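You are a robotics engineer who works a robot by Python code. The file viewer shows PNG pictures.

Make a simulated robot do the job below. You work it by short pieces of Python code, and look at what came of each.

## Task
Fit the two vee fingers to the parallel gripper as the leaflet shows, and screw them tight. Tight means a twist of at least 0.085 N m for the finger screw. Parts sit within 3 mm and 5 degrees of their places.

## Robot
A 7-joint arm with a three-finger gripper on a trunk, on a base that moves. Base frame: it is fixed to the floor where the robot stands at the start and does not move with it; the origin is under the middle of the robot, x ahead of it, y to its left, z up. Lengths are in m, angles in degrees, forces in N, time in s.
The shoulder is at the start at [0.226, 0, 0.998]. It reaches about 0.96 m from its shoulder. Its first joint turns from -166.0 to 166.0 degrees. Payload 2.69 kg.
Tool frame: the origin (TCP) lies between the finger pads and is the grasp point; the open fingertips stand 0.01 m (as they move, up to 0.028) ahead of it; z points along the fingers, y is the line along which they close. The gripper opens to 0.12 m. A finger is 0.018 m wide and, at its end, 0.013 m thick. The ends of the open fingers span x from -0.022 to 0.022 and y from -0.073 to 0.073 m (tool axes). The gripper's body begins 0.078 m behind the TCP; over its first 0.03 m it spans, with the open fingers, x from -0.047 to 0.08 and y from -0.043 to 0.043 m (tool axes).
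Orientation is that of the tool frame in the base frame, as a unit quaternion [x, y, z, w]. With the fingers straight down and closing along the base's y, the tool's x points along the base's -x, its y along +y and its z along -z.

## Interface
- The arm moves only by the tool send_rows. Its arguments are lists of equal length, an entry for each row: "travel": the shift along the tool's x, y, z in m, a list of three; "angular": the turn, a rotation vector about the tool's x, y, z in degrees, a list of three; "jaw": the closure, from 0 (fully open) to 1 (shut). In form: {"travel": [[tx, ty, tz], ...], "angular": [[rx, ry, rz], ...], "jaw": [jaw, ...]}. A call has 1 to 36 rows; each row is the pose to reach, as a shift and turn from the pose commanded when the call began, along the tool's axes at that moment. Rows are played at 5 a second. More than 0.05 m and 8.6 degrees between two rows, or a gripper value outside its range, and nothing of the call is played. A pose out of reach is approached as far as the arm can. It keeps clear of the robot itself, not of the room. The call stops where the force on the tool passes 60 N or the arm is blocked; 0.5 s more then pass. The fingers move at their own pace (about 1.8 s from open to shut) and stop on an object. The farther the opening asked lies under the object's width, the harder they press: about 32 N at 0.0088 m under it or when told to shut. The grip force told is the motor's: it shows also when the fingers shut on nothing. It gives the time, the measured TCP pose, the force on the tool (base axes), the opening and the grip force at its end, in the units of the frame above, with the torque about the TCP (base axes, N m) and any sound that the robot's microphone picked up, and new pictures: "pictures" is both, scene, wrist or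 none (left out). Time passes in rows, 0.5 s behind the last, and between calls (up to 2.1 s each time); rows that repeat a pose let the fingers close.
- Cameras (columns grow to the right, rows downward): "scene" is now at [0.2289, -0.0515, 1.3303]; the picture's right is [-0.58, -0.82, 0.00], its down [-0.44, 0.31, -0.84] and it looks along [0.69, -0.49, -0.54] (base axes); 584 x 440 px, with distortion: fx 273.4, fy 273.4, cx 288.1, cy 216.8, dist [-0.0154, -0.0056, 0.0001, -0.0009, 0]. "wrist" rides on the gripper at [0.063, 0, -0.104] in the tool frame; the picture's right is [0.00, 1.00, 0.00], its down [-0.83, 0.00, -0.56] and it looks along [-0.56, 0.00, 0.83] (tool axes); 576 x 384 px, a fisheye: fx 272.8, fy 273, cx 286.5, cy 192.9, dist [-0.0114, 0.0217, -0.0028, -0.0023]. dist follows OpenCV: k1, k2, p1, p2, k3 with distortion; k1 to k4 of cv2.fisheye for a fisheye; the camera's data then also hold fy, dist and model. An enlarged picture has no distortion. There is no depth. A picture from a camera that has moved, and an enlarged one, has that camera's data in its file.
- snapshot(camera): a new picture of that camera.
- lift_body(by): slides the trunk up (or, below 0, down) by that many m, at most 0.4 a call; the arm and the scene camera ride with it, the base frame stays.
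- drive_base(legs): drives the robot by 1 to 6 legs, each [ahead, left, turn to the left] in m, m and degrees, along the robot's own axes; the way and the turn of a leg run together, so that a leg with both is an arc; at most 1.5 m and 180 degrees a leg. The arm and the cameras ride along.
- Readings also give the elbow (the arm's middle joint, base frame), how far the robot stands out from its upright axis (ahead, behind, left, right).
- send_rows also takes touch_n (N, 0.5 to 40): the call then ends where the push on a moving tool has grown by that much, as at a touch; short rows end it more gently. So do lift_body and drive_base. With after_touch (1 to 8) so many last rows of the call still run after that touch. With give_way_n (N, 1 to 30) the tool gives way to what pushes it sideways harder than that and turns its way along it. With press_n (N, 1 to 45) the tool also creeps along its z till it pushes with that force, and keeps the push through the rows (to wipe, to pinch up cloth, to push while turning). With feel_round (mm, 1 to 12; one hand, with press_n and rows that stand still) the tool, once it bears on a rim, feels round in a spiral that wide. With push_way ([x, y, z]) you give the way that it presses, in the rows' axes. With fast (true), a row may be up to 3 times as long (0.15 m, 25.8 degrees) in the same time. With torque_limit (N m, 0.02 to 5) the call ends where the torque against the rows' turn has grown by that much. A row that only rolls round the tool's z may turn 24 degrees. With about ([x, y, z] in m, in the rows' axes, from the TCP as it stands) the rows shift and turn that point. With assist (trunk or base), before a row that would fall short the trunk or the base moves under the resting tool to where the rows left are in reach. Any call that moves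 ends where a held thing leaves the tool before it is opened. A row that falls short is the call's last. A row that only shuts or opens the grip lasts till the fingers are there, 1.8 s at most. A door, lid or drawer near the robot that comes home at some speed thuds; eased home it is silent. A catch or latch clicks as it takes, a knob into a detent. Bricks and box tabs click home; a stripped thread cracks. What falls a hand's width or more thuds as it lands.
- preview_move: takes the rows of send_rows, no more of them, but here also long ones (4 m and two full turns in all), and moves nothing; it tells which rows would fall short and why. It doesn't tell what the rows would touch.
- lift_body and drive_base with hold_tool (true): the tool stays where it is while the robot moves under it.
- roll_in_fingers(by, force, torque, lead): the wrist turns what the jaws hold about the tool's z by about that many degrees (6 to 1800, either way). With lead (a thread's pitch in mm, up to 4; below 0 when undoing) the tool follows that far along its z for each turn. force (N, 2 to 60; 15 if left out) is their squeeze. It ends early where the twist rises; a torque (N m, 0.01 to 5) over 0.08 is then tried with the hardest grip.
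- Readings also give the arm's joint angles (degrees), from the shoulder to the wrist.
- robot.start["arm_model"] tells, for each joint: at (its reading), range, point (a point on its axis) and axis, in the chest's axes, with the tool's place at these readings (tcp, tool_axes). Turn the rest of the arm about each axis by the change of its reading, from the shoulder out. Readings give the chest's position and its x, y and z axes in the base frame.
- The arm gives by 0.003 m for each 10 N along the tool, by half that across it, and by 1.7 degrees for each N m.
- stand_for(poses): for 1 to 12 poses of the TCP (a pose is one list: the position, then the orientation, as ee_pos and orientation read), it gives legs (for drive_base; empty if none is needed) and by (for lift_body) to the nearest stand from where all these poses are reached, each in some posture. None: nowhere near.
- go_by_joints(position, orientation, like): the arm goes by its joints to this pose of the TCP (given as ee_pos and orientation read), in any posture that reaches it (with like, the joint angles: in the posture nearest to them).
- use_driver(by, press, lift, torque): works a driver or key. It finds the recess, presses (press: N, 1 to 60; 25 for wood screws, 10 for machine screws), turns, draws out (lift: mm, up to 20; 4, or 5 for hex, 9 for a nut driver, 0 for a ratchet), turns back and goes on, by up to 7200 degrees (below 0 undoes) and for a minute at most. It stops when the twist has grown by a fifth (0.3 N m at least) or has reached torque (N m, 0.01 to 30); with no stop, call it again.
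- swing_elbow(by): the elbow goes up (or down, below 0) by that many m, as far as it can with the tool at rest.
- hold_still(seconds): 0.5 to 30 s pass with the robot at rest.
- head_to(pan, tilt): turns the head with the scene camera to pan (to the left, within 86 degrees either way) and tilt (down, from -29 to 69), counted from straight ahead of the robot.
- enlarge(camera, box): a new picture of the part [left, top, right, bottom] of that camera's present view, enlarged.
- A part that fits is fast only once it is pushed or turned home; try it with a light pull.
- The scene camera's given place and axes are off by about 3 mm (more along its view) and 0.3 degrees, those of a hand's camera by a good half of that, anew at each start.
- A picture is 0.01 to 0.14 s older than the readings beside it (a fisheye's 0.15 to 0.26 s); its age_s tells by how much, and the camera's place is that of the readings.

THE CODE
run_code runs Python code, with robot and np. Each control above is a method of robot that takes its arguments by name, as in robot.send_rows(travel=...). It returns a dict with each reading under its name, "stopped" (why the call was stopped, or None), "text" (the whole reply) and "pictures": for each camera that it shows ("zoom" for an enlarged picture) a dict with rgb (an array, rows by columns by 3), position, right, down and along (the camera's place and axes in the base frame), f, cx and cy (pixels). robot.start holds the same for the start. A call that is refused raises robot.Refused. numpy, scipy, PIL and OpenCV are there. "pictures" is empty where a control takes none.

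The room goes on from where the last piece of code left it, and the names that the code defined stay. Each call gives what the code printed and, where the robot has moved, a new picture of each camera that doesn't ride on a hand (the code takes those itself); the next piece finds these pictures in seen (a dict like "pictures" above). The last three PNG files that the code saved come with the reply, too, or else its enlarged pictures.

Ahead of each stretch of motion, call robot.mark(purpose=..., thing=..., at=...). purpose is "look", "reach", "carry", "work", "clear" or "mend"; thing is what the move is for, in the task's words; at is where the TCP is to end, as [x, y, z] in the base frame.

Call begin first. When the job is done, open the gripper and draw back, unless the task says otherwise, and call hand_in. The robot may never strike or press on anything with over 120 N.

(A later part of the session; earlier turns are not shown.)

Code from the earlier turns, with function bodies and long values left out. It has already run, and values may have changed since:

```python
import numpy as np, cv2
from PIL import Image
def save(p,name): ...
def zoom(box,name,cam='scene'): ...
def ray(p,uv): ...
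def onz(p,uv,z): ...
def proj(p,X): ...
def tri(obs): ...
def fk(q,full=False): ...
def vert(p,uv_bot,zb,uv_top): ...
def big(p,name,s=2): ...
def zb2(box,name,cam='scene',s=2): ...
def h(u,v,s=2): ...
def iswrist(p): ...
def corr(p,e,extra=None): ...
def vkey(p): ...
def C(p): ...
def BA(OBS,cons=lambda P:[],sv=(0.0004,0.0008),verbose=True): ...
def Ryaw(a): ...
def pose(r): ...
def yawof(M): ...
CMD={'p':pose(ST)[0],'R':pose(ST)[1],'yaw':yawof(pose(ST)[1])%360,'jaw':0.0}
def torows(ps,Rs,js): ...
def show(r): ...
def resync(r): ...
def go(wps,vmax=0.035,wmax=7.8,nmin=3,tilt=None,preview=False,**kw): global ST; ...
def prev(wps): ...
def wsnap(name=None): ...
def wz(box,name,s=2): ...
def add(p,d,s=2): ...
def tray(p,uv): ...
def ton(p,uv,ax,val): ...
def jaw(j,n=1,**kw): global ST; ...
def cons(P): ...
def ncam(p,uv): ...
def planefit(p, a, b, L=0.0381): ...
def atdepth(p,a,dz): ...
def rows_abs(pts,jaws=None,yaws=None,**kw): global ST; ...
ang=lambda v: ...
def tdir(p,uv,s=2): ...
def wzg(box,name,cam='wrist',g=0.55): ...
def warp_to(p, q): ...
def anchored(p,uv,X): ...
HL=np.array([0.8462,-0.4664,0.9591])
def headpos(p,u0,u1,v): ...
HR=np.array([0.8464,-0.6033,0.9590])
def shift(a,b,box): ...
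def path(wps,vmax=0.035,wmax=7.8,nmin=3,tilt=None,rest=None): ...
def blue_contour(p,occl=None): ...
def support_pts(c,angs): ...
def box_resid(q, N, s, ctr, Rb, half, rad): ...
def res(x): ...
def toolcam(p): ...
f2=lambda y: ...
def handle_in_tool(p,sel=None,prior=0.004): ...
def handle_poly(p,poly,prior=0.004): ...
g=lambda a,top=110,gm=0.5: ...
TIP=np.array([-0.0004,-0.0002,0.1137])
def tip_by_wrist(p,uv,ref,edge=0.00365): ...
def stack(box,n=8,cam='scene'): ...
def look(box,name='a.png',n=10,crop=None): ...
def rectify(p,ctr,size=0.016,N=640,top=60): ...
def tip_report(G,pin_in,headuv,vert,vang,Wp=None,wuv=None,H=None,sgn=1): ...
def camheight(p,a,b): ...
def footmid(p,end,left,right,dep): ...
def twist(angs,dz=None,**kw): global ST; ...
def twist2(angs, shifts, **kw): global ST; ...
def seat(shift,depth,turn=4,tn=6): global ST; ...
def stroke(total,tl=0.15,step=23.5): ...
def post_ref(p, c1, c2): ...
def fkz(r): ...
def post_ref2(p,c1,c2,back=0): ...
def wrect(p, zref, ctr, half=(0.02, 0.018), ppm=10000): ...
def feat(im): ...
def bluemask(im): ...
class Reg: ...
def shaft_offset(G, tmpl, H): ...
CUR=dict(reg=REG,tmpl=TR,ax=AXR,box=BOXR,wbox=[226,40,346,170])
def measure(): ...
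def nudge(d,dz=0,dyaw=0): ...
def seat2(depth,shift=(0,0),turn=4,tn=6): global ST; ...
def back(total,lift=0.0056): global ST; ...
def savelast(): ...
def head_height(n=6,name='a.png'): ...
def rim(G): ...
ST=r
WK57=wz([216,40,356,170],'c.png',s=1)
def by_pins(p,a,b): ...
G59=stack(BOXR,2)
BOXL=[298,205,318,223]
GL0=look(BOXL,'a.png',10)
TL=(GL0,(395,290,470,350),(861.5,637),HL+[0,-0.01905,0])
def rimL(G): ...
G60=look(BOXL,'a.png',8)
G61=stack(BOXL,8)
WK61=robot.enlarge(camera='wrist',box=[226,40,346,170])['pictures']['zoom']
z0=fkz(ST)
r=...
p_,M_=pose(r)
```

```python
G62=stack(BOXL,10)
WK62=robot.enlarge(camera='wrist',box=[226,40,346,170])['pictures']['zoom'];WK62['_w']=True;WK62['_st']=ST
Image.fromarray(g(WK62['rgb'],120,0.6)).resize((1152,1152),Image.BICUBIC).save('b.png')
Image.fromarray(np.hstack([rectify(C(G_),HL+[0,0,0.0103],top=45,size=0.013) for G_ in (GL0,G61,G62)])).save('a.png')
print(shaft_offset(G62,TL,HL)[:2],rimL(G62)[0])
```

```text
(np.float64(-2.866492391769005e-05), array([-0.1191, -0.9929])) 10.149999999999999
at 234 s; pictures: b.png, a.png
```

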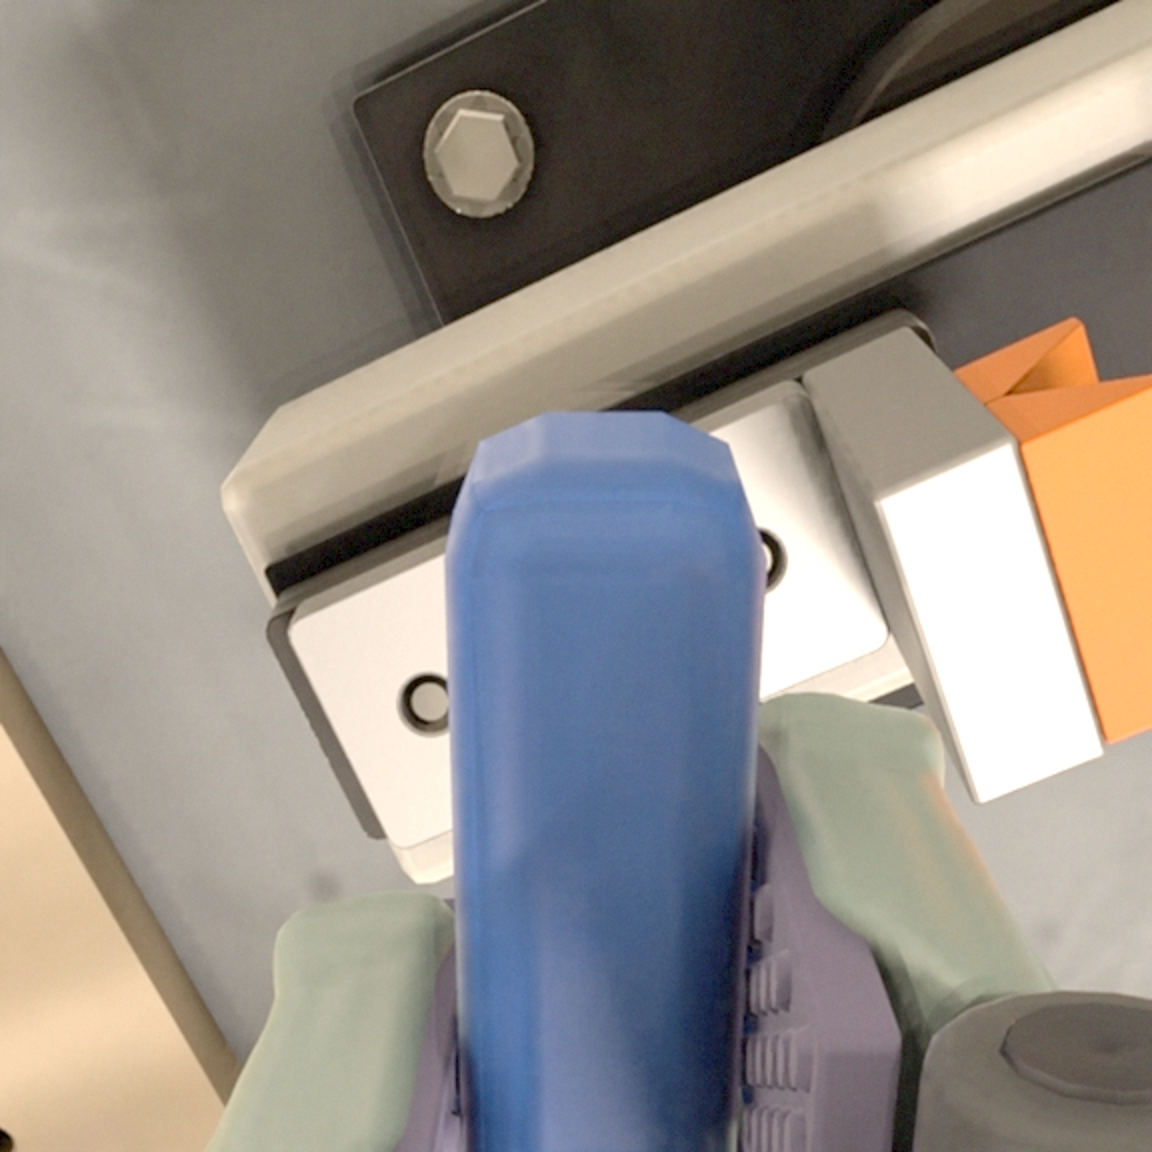

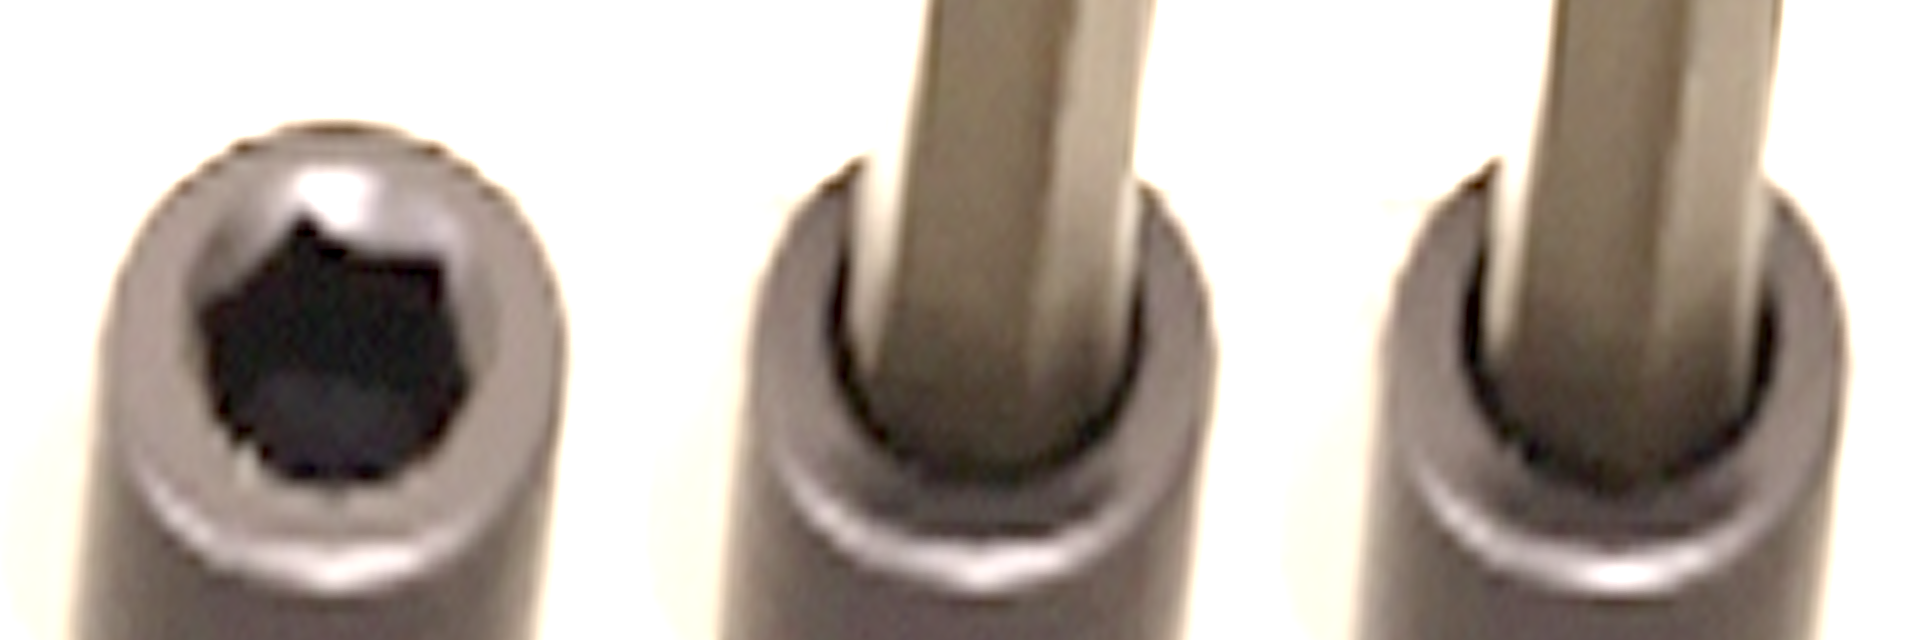

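```python
z0=fkz(ST)
r=twist2([-4,-8,-12,-16,-19,-22,-22],[[0.0003,0.0002,0],[0.0006,0.0004,0]])
p_,M_=pose(r);print('tip',p_+M_@TIP,'sank',(z0-fkz(r))*1e3)
G63=stack(BOXL,8)
Image.fromarray(np.hstack([rectify(C(G_),HL+[0,0,0.0103],top=45,size=0.013) for G_ in (GL0,G62,G63)])).save('a.png')
```

```text
t 235.5 pos [ 0.8462 -0.4668  1.0828] yaw -2.52 z-axis [ 0.0019 -0.004  -1.    ] F [1.5, -0.5, 8.0] M [0.03, -0.01, 0.02] open 0.0161 grip 32.2 q [-58.3, 118.8, 64.8, 106.7, 54.3, 102.4, -57.5] stopped None
joints allow a turn about the tool's z of: [230.0, -110.0]
fk z 1.0824 yaw cmd 357.8
tip [ 0.846  -0.467   0.9691] sank 0.5121517103283679
at 236 s; pictures: scene, a.png
```

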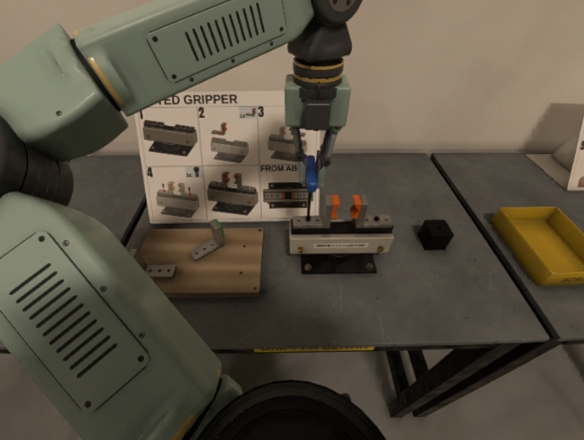

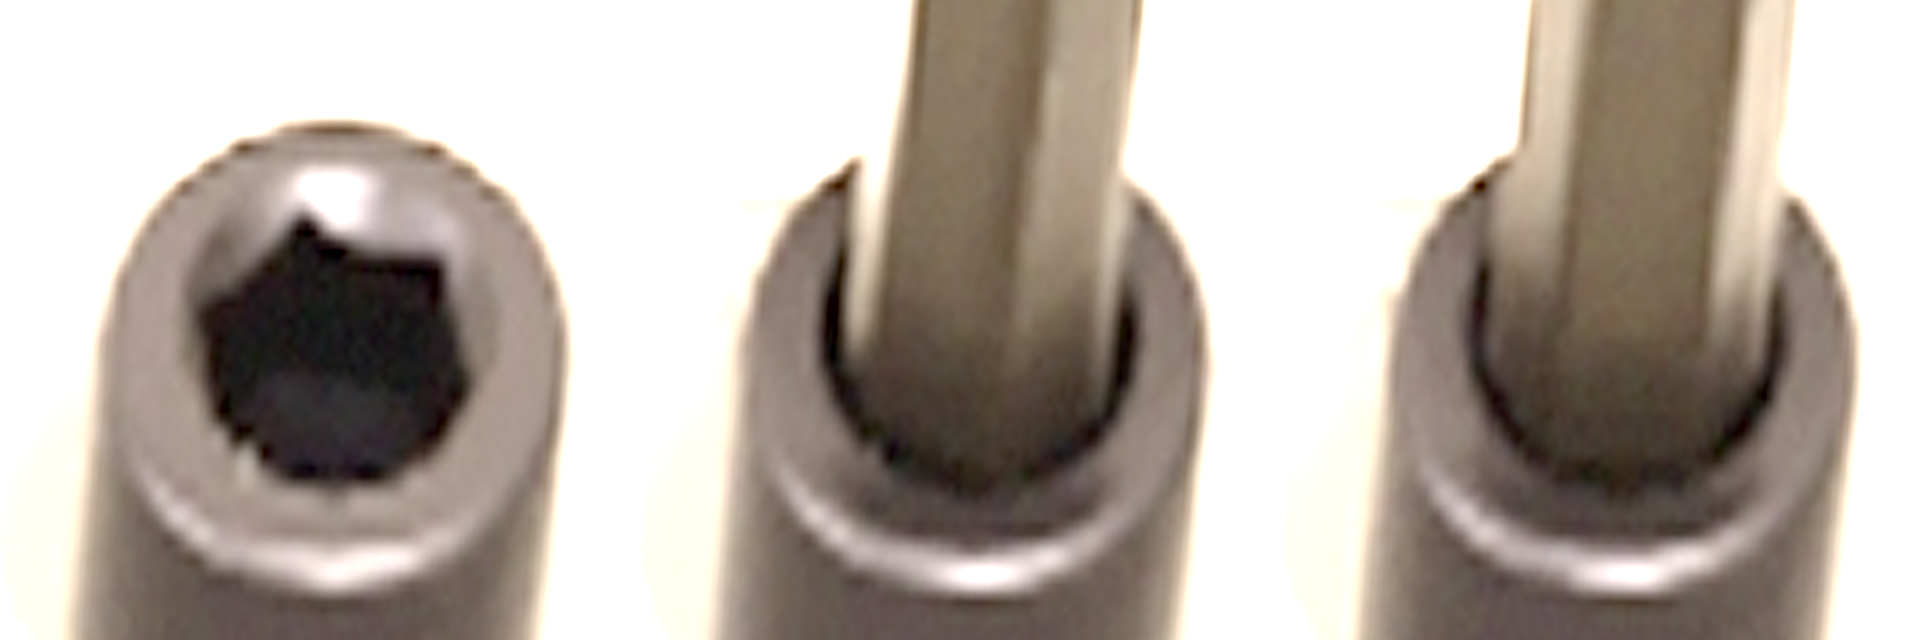

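```python
z0=fkz(ST)
an=[5,11,17,23,29,35,41,47,53,59,65,70,70]
r=twist2(an,[[0,0,0]],torque_limit=0.15)
p_,M_=pose(r);print('tip',p_+M_@TIP,'sank',(z0-fkz(r))*1e3)
G64=stack(BOXL,8);print('rim',rimL(G64)[0])
Image.fromarray(np.hstack([rectify(C(G_),HL+[0,0,0.0103],top=45,size=0.013) for G_ in (GL0,G63,G64)])).save('a.png')
```

```text
t 238.2 pos [ 0.8464 -0.4686  1.08  ] yaw -72.02 z-axis [-0.0012 -0.0016 -1.    ] F [-2.4, -0.1, 2.9] M [0.07, 0.13, 0.02] open 0.0161 grip 32.1 q [-54.0, 111.6, 60.8, 106.8, 59.1, 109.1, 7.3] stopped None
joints allow a turn about the tool's z of: [160.0, -180.0]
fk z 1.0803 yaw cmd 287.8
tip [ 0.8463 -0.4683  0.9663] sank 2.4801636464917287
rim 10.200000000000001
at 238 s; pictures: scene, a.png
```

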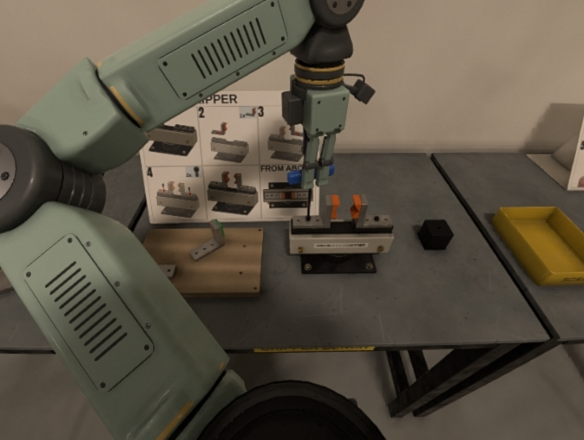

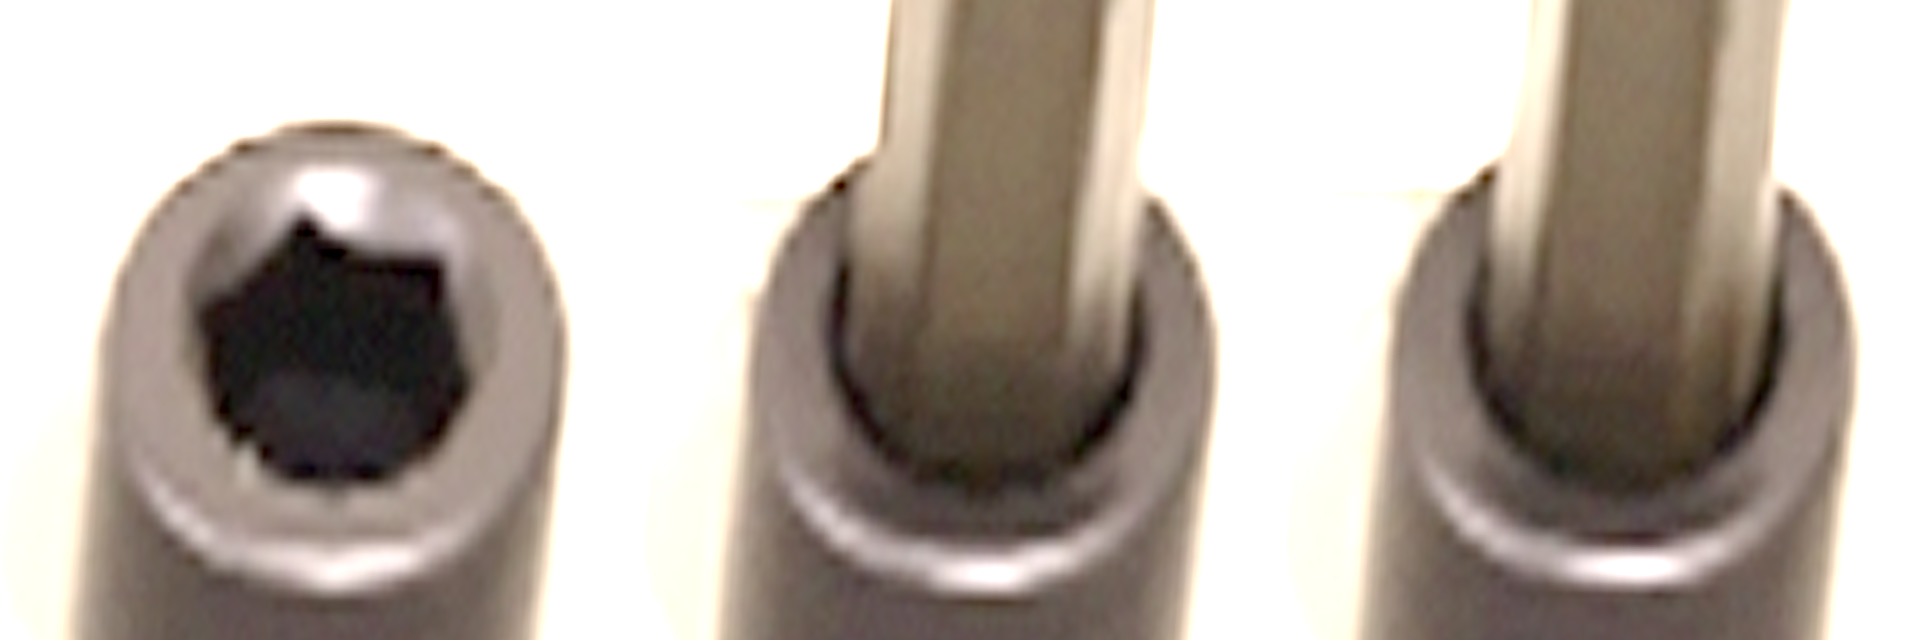

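```python
def stroke(total,tl=0.15,step=23.5,shift=(0,0,0)):
    n=int(np.ceil((total-22)/step));an=[10]+list(np.linspace(10,total-12,n+1)[1:])+[total-2,total]
    s=np.array(shift,float)
    return twist2(an,[s*.4,s*.8,s],torque_limit=tl)
r=stroke(153,shift=(-0.0005,0,-0.0002))
p_,M_=pose(r);print('tip',p_+M_@TIP)
G65=stack(BOXL,4);print('rim',rimL(G65)[0])
print(robot.preview_move(travel=[[0,0,-0.005]]*3,angular=[[0,0,-100],[0,0,-200],[0,0,-306]],jaw=[1,1,1])['text'])
if not r['stopped']:
    r=back(306,0.0056)
    p_,M_=pose(r);print('tip',p_+M_@TIP)
    G66=look(BOXL,'a.png',8);print('rim',rimL(G66)[0],shaft_offset(G66,TL,HL)[:2])
    WK66=robot.enlarge(camera='wrist',box=[226,40,346,170])['pictures']['zoom'];WK66['_w']=True;WK66['_st']=ST
    Image.fromarray(g(WK66['rgb'],120,0.6)).resize((1152,1152),Image.BICUBIC).save('b.png')
    Image.fromarray(rectify(C(G66),HL+[0,0,0.0098],top=70,size=0.013)).save('c.png')
```

```text
t 240.4 pos [ 0.8468 -0.467   1.0807] yaw 134.72 z-axis [-0.0082  0.0012 -1.    ] F [-2.9, 0.1, -0.1] M [0.0, 0.33, 0.02] open 0.0161 grip 32.2 q [-52.4, 109.2, 59.3, 106.5, 60.4, 112.0, 159.2] stopped None
joints allow a turn about the tool's z of: [10.0, -340.0]
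fk z 1.0809 yaw cmd 134.8
tip [ 0.846  -0.4673  0.967 ]
rim 9.700000000000001
every row is in reach
t 244.5 pos [ 0.8466 -0.4656  1.0854] yaw 80.92 z-axis [-0.0017 -0.0041 -1.    ] F [-0.2, -0.1, -0.2] M [0.0, -0.01, -0.01] open 0.0161 grip 31.7 q [-58.3, 119.0, 64.6, 106.5, 54.1, 102.7, -140.8] stopped None
joints allow a turn about the tool's z of: [320.0, -30.0]
z 1.0856 yaw cmd 440.8
tip [ 0.8461 -0.4664  0.9717]
rim 9.799999999999999 (np.float64(0.0006141746076993378), array([-0.1193, -0.9929]))
at 245 s; pictures: scene, a.png, b.png, c.png
```

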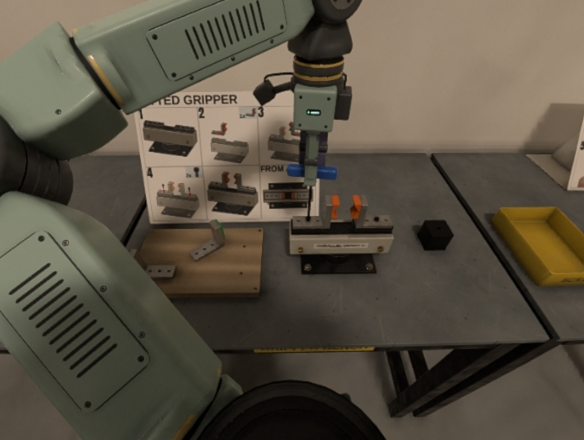

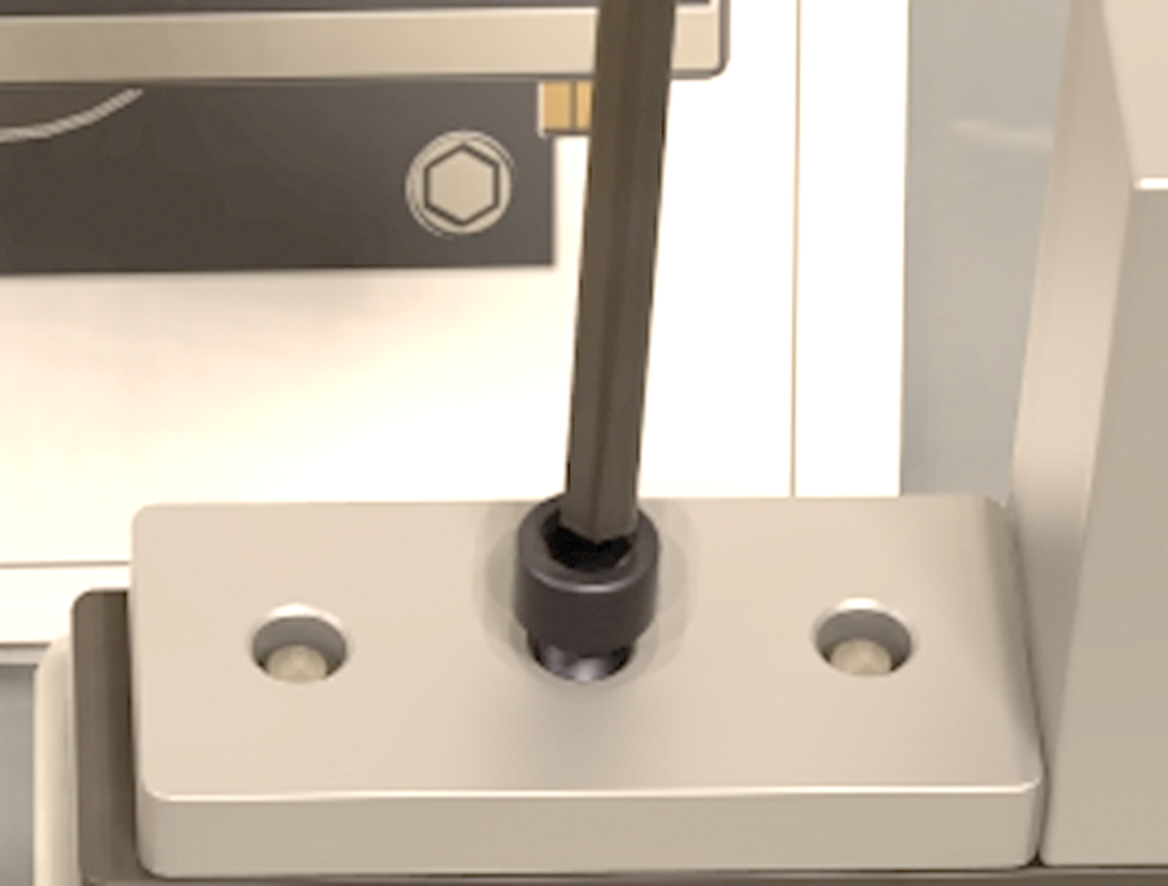

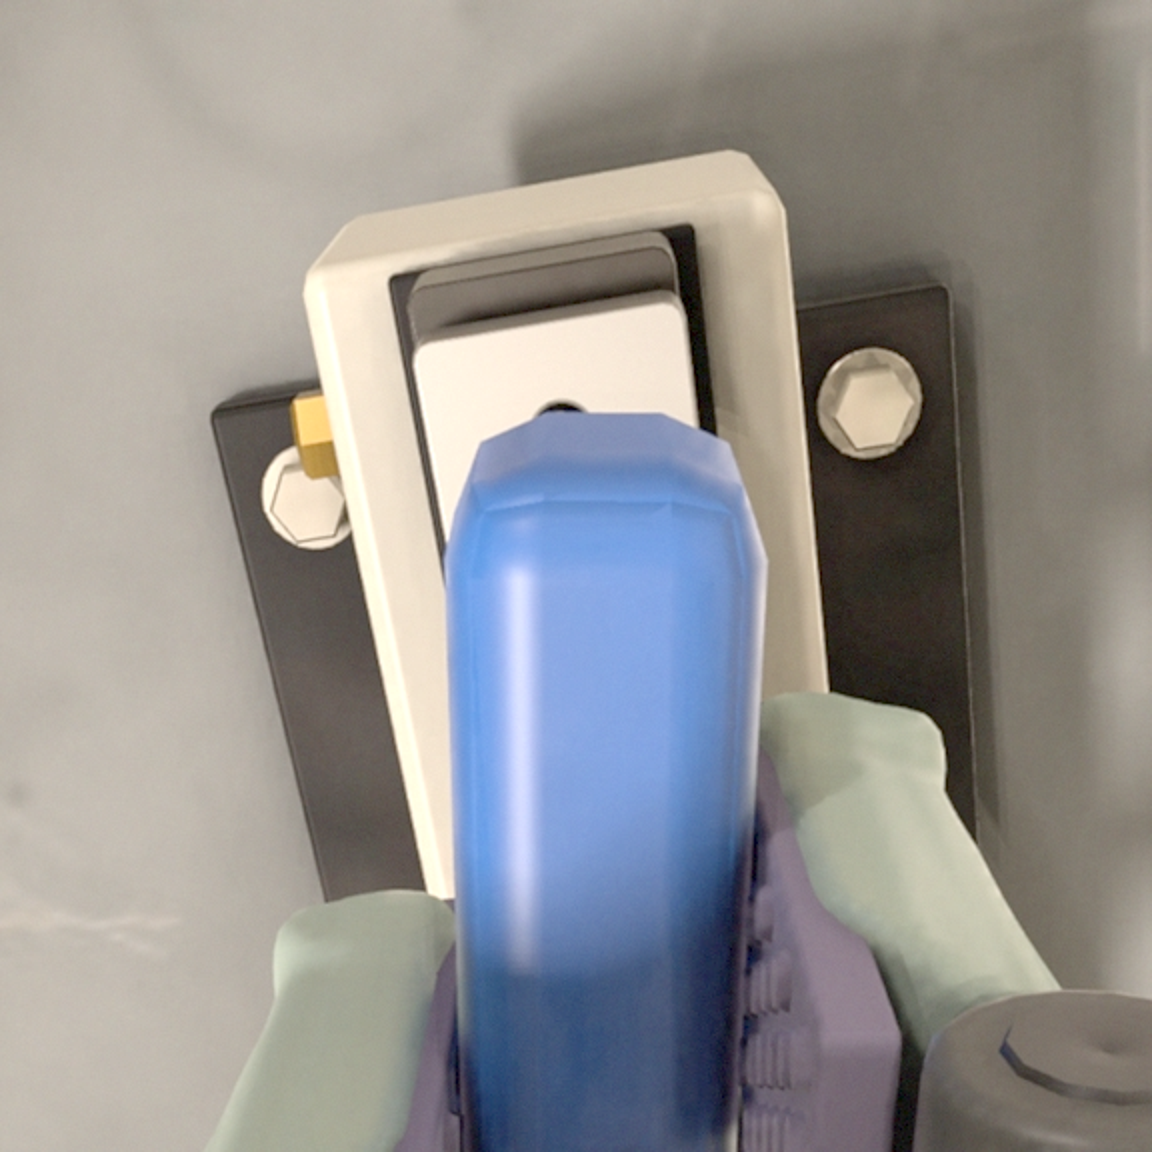

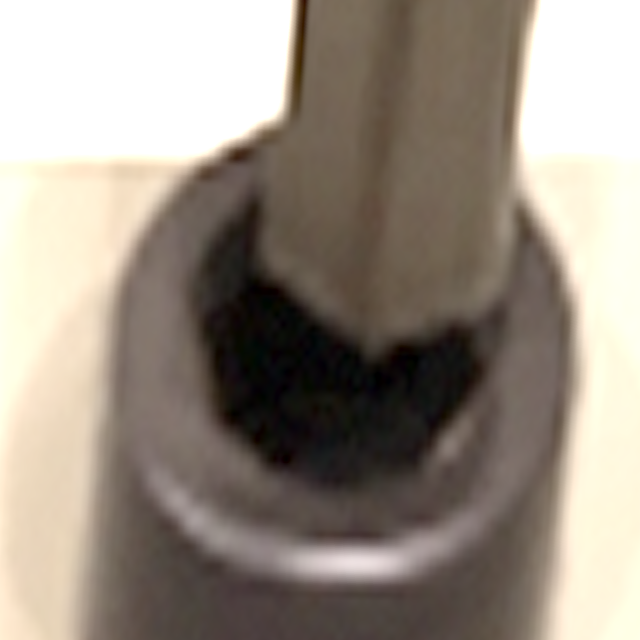

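```python
dep=C(WK66)['position'][2]-HL[2]-0.0008;print(dep)
print(footmid(WK66,[(440,339.5),(650,291)],[(415.5,375),(440,520)],[(686,330),(696,410)],dep))
im,xs,ys=wrect(WK66,0.959,(0,0.024),(0.022,0.016))
Image.fromarray(g(im,140,0.7)).resize((2*im.shape[1],2*im.shape[0]),Image.BICUBIC).save('b.png');print(xs[[0,-1]],ys[[0,-1]])
```

```text
0.22959526846377923
edge dir -176.79899993705922 width -27.979284865385075
[ 0.2944 31.769 ]
[-0.022   0.0219] [0.008  0.0399]
at 245 s; pictures: b.png
```

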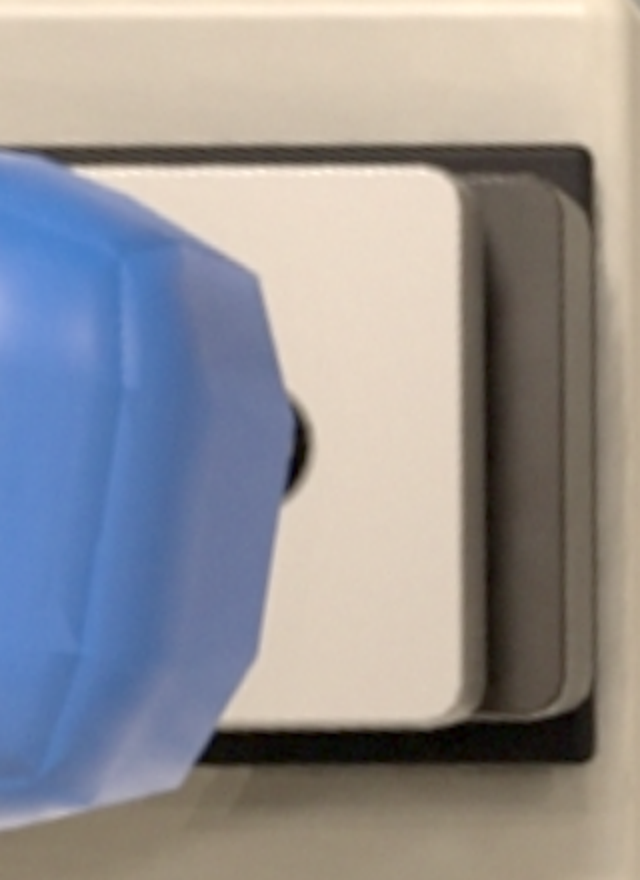

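```python
CUR.update(reg=Reg(WK66,(-0.0004,-0.0006),0.959,(0,0.024),(0.022,0.016)),tmpl=TL,ax=HL,box=BOXL,wbox=[226,40,346,170])
END=134.8
def cycle(o,head,doback=True):
    # head: present height of the head (mm); the socket's floor is at TCP z = 1.0763+head-6
    zb=1.0763+(head-6)*1e-3;z0=fkz(ST)
    r=seat2(z0-zb-0.0001,tuple(-np.array(o)),turn=-2,tn=7)
    p_,M_=pose(r);print('tip',p_+M_@TIP,'above floor mm %.1f'%((fkz(r)-zb)*1e3))
    if fkz(r)-zb>0.0013: print('not in');return False
    r=stroke(CMD['yaw']-END,shift=(0,0,-0.0004))
    p_,M_=pose(r);print('tip',p_+M_@TIP)
    if r['stopped']: return False
    if doback:
        r=back(306,0.0052);p_,M_=pose(r);print('tip',p_+M_@TIP)
    return True
ok=cycle((-0.0004,-0.0006),9.8)
if ok:
    o=measure();G=CUR['G'];hd=rimL(G)[0];print('rim',hd)
else: G=stack(BOXL,6);hd=9.8
Image.fromarray(rectify(C(G),HL+[0,0,hd*1e-3],top=70,size=0.013)).save('c.png')
```

```text
t 246.4 pos [ 0.8459 -0.4662  1.0803] yaw 82.62 z-axis [-0.0017 -0.0041 -1.    ] F [-1.0, 0.1, -0.8] M [0.07, 0.04, 0.02] open 0.0161 grip 32.1 q [-58.6, 119.0, 65.3, 107.0, 54.1, 101.9, -142.3] stopped None
joints allow a turn about the tool's z of: [320.0, -30.0]
z 1.0803 yaw cmd 442.8
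tip [ 0.8455 -0.467   0.9666] above floor mm 0.2
t 249.9 pos [ 0.8451 -0.4648  1.0793] yaw 134.97 z-axis [-0.0049 -0.0066 -1.    ] F [-1.6, -0.4, -0.2] M [-0.06, 0.21, 0.02] open 0.0161 grip 32.2 q [-53.2, 109.1, 59.3, 107.0, 60.4, 111.1, 159.2] stopped None
joints allow a turn about the tool's z of: [10.0, -340.0]
fk z 1.0799 yaw cmd 134.8
tip [ 0.8447 -0.466   0.9656]
t 254.0 pos [ 0.8479 -0.4658  1.0854] yaw 80.76 z-axis [ 0.0011 -0.0043 -1.    ] F [-0.1, -0.2, -0.8] M [0.0, 0.0, 0.01] open 0.0161 grip 32.1 q [-58.5, 119.4, 64.9, 106.4, 53.8, 102.2, -140.4] stopped None
joints allow a turn about the tool's z of: [320.0, -30.0]
z 1.0853 yaw cmd 440.8
tip [ 0.8478 -0.4667  0.9717]
offset mm: wrist [-0.43 -0.86] cc 0.99 scene side 0.54 fused [-0.39 -0.49]
rim 9.000000000000002
at 254 s; pictures: scene, c.png
```

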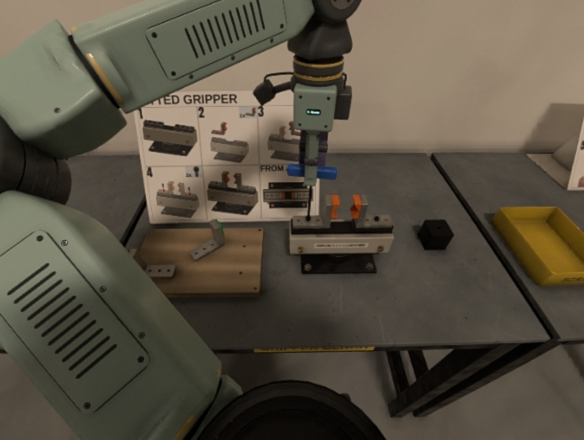

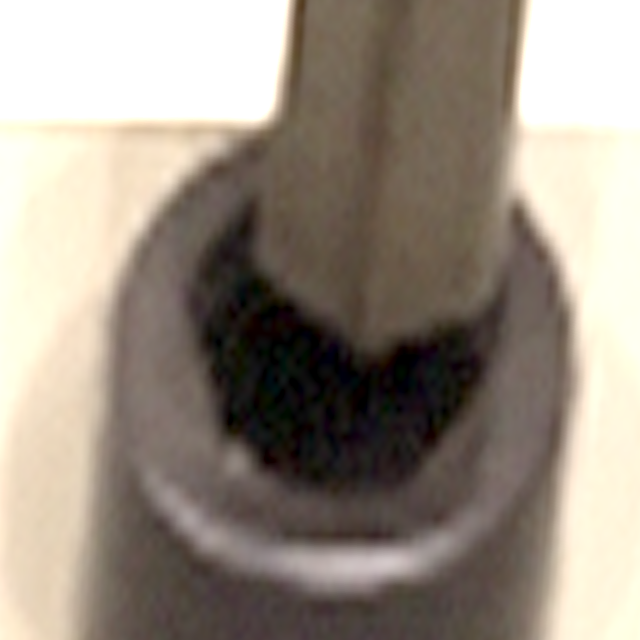

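```python
for k in range(2):
    if np.linalg.norm(o)>0.0013: print('offset large',o);break
    ok=cycle(o,hd)
    if not ok: break
    o=measure();G=CUR['G'];hd=rimL(G)[0];print('rim',hd)
G=stack(BOXL,6)
Image.fromarray(rectify(C(G),HL+[0,0,hd*1e-3],top=70,size=0.013)).save('c.png')
```

```text
t 255.5 pos [ 0.8473 -0.4656  1.0793] yaw 82.62 z-axis [-0.0004 -0.0056 -1.    ] F [-0.3, -0.5, 1.2] M [-0.14, 0.04, -0.02] open 0.0161 grip 32.1 q [-59.1, 119.3, 65.3, 107.2, 53.9, 101.3, -141.9] stopped None
joints allow a turn about the tool's z of: [320.0, -30.0]
z 1.0797 yaw cmd 442.8
tip [ 0.847  -0.4666  0.9656] above floor mm 0.4
t 259.0 pos [ 0.8466 -0.4647  1.0787] yaw 134.97 z-axis [-0.0031 -0.0074 -1.    ] F [-2.8, -0.9, -3.1] M [-0.21, 0.18, 0.0] open 0.0161 grip 32.0 q [-51.9, 107.2, 57.9, 107.0, 61.7, 113.1, 158.1] stopped None
joints allow a turn about the tool's z of: [10.0, -340.0]
fk z 1.0786 yaw cmd 134.8
tip [ 0.8464 -0.466   0.965 ]
t 263.3 pos [ 0.8481 -0.4641  1.0839] yaw 80.76 z-axis [-0.0005 -0.0056 -1.    ] F [-0.9, 0.6, -1.3] M [0.02, 0.02, 0.01] open 0.0161 grip 31.8 q [-58.7, 119.5, 65.1, 106.3, 53.7, 102.1, -139.9] stopped None
joints allow a turn about the tool's z of: [320.0, -30.0]
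z 1.0840 yaw cmd 440.8
tip [ 0.8478 -0.4651  0.9702]
offset mm: wrist [0.56 1.09] cc 0.98 scene side -1.69 fused [0.62 1.6 ]
rim 8.05
offset large [0.0006 0.0016]
at 263 s; pictures: scene, c.png
```

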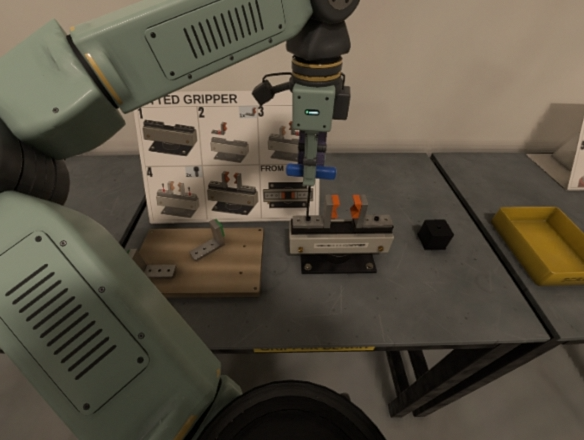

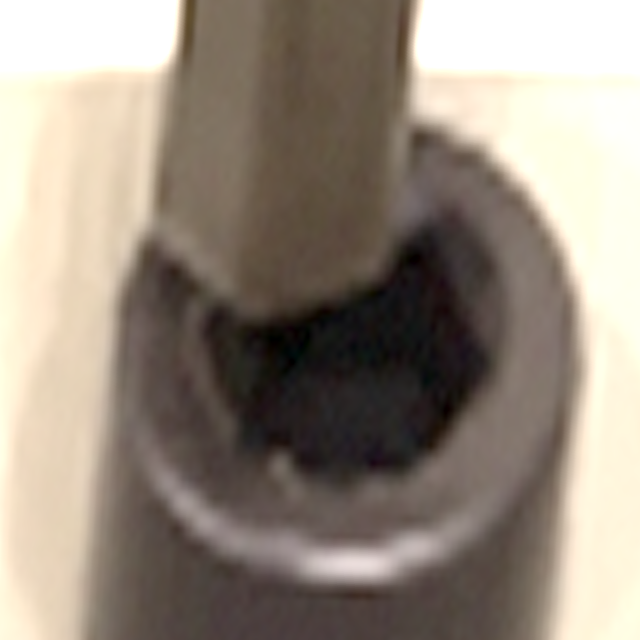

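```python
G68=stack(BOXL,16)
def rectL(G,hd,top=50,size=0.013):
    qs=rimL(G)[1];q=dict(qs);q['rgb']=G['rgb'];return rectify(q,HL+[0,0,hd*1e-3],top=top,size=size)
Image.fromarray(np.hstack([rectL(GL0,9.9),rectL(G66,9.4,40),rectL(G68,7.65,40)])).save('c.png')
```

```text
at 263 s; pictures: c.png
```

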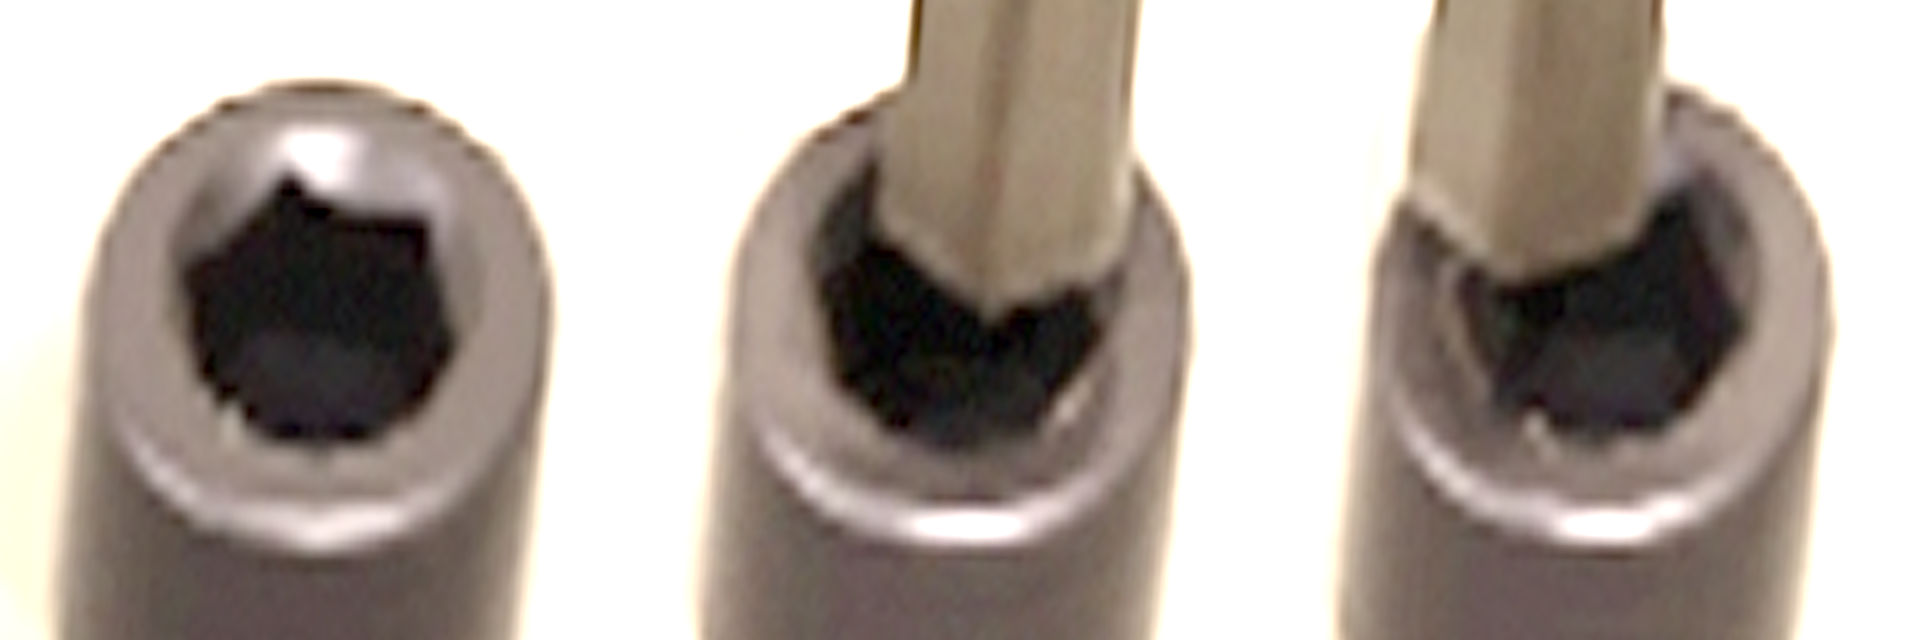

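```python
nudge(np.array([-0.0005,-0.0013]),dz=-0.001,dyaw=1)
o=measure()
if np.linalg.norm(o)<0.0012:
    ok=cycle(o,hd)
    if ok:
        o=measure();G=CUR['G'];hd=rimL(G)[0];print('rim',hd)
G=stack(BOXL,6)
Image.fromarray(rectL(G,hd-0.4,70)).save('c.png')
```

```text
t 264.0 pos [ 0.8458 -0.4663  1.0826] yaw 81.81 z-axis [ 0.0011 -0.0043 -1.    ] F [-0.2, -0.3, -0.8] M [0.0, 0.02, -0.03] open 0.0161 grip 32.3 q [-58.8, 119.8, 65.3, 106.7, 53.6, 101.7, -141.2] stopped None
joints allow a turn about the tool's z of: [320.0, -30.0]
cmd [ 0.847  -0.4658  1.0832] err mm [-1.186  -0.4943 -0.6478]
offset mm: wrist [ 0.64 -0.39] cc 0.99 scene side 0.10 fused [ 0.67 -0.15]
t 266.0 pos [ 0.8459 -0.4675  1.0783] yaw 83.51 z-axis [ 0.0015  0.0013 -1.    ] F [-0.4, 0.2, 0.7] M [0.08, 0.0, -0.05] open 0.0161 grip 31.8 q [-59.0, 120.1, 65.8, 107.2, 53.7, 101.0, -142.8] stopped stopped in row 7: the force on the tool changed by as much as was asked; the commanded pose now lies on the row's line, as far along as the tool got
joints allow a turn about the tool's z of: [320.0, -30.0]
stopped in row 7: the force on the tool changed by as much as was asked; the commanded pose now lies on the row's line, as far along as the tool got
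z 1.0786 yaw cmd 443.5
tip [ 0.8458 -0.4677  0.9646] above floor mm 0.2
t 269.5 pos [ 0.8466 -0.4658  1.0778] yaw 134.57 z-axis [-0.0026 -0.0011 -1.    ] F [-1.9, 1.9, 0.4] M [0.12, 0.24, -0.02] open 0.0161 grip 32.2 q [-51.7, 107.4, 58.4, 107.2, 61.8, 113.0, 158.2] stopped None
joints allow a turn about the tool's z of: [10.0, -340.0]
fk z 1.0801 yaw cmd 134.8
tip [ 0.8464 -0.4663  0.9641]
t 273.6 pos [ 0.8468 -0.4685  1.0848] yaw 80.59 z-axis [ 0.0015  0.0013 -1.    ] F [0.4, 0.2, -0.3] M [0.03, 0.0, -0.01] open 0.0161 grip 31.4 q [-56.9, 117.0, 63.7, 106.7, 55.6, 104.4, -142.1] stopped None
joints allow a turn about the tool's z of: [320.0, -30.0]
z 1.0849 yaw cmd 440.8
tip [ 0.8467 -0.4687  0.9711]
offset mm: wrist [-0.15 -1.46] cc 0.97 scene side 1.32 fused [-0.12 -1.26]
rim 7.249999999999999
at 274 s; pictures: scene, c.png
```

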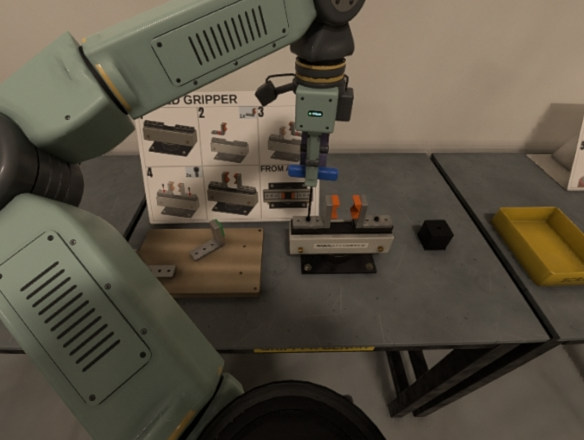

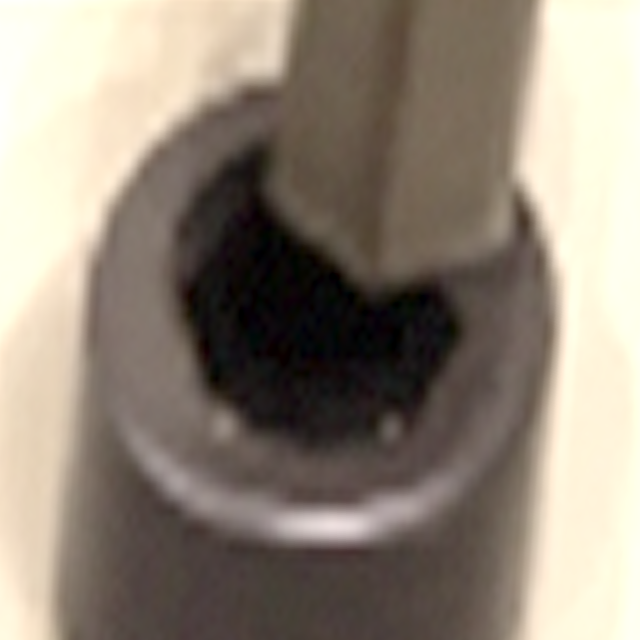

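```python
nudge(np.array([0.0001,0.0010]),dz=-0.0025,dyaw=1)
o=measure()
if np.linalg.norm(o)<0.0012:
    ok=cycle(o,hd)
    if ok:
        o=measure();G=CUR['G'];hd=rimL(G)[0];print('rim',hd)
G=stack(BOXL,6);print(rimL(G)[0])
Image.fromarray(rectL(G,hd-0.4,70)).save('c.png')
```

```text
t 274.4 pos [ 0.8456 -0.4667  1.0803] yaw 81.56 z-axis [ 0.003   0.0026 -1.    ] F [-0.7, 0.1, -0.8] M [0.03, -0.01, -0.01] open 0.0161 grip 31.4 q [-57.3, 117.0, 63.9, 107.0, 55.6, 104.0, -142.8] stopped None
joints allow a turn about the tool's z of: [320.0, -30.0]
cmd [ 0.8464 -0.4647  1.0809] err mm [-0.8158 -2.0394 -0.5898]
offset mm: wrist [-0.21 -0.82] cc 0.99 scene side 0.18 fused [-0.13 -0.21]
t 276.3 pos [ 0.8475 -0.4656  1.0781] yaw 83.84 z-axis [-0.0016 -0.0042 -1.    ] F [-1.2, -1.5, 3.0] M [-0.14, 0.16, 0.01] open 0.0161 grip 31.5 q [-57.6, 117.1, 64.5, 107.2, 55.4, 103.3, -144.6] stopped None
joints allow a turn about the tool's z of: [320.0, -30.0]
z 1.0787 yaw cmd 443.8
tip [ 0.8471 -0.4664  0.9644] above floor mm 1.2
t 280.0 pos [ 0.8466 -0.4668  1.0781] yaw 134.61 z-axis [-0.0011  0.0026 -1.    ] F [-1.0, -0.7, -0.7] M [-0.01, 0.2, 0.02] open 0.0161 grip 31.9 q [-52.2, 108.3, 58.9, 107.2, 61.3, 112.2, 158.7] stopped None
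joints allow a turn about the tool's z of: [10.0, -340.0]
fk z 1.0766 yaw cmd 134.8
tip [ 0.8466 -0.4669  0.9644]
t 284.3 pos [ 0.8465 -0.4656  1.0824] yaw 80.59 z-axis [ 0.0015  0.0013 -1.    ] F [0.2, 0.0, -1.0] M [0.02, 0.03, 0.01] open 0.0161 grip 32.6 q [-57.7, 117.8, 64.3, 107.0, 55.2, 103.4, -141.5] stopped None
joints allow a turn about the tool's z of: [320.0, -30.0]
z 1.0825 yaw cmd 440.8
tip [ 0.8464 -0.4658  0.9687]
offset mm: wrist [0.2 0.1] cc 0.99 scene side -0.45 fused [0.24 0.44]
rim 6.5
6.5
at 284 s; pictures: scene, c.png
```

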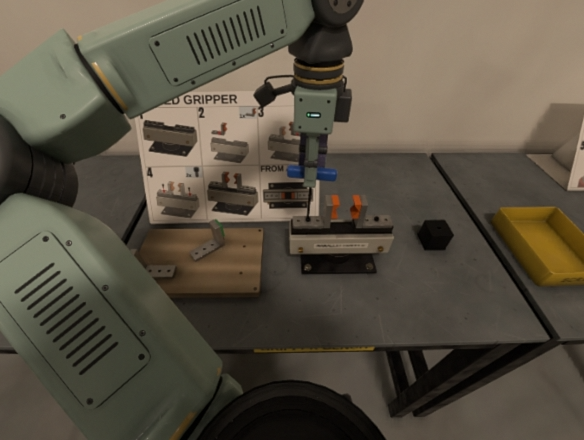

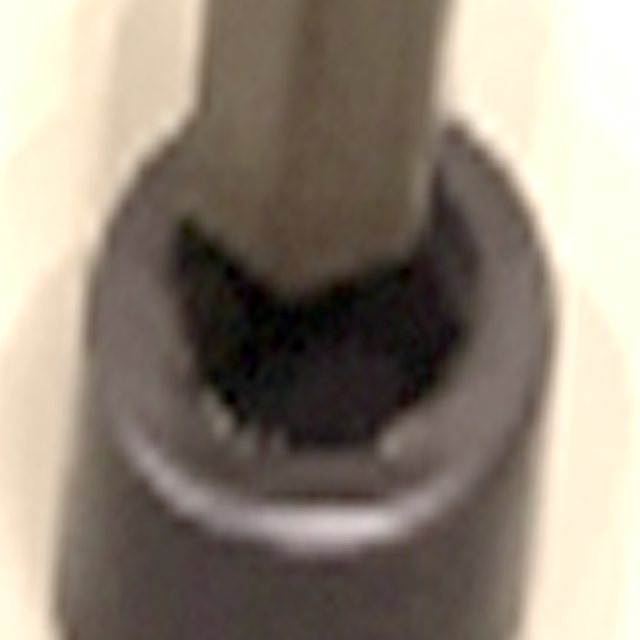

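```python
zb=1.0763+(hd-6)*1e-3;z0=fkz(ST)
r=seat2(z0-zb-0.0001,(-0.0002,-0.0004),turn=-2,tn=7)
print('above floor mm %.1f'%((fkz(r)-zb)*1e3))
if fkz(r)-zb<0.0013:
    an=[10,32,54,76,96,112,124,133]+list(133+6*np.arange(1,29))
    print(len(an),an[-1],CMD['yaw']-an[-1])
    r=twist2(an,[[0,0,-0.0002],[-0.0002,0,-0.0004],[-0.0003,0,-0.0006]],torque_limit=0.15)
G=look(BOXL,'a.png',6);print(rimL(G)[0])
```

```text
t 285.8 pos [ 0.8467 -0.4661  1.0771] yaw 82.78 z-axis [ 0.0015  0.0013 -1.    ] F [0.5, -0.3, 1.5] M [0.02, 0.02, 0.0] open 0.0161 grip 31.8 q [-57.8, 117.3, 64.5, 107.5, 55.5, 103.1, -143.7] stopped None
joints allow a turn about the tool's z of: [320.0, -30.0]
z 1.0775 yaw cmd 442.8
above floor mm 0.7
36 301 141.8
t 293.4 pos [ 0.8466 -0.4662  1.0757] yaw 141.83 z-axis [ 0.0019 -0.0007 -1.    ] F [0.3, -0.5, 1.8] M [-0.12, -0.01, -0.04] open 0.0161 grip 32.4 q [-53.5, 109.7, 59.9, 107.6, 60.3, 110.2, 152.5] stopped None
joints allow a turn about the tool's z of: [20.0, -330.0]
fk z 1.0771 yaw cmd 141.8
5.6499999999999995
at 293 s; pictures: scene, a.png
```

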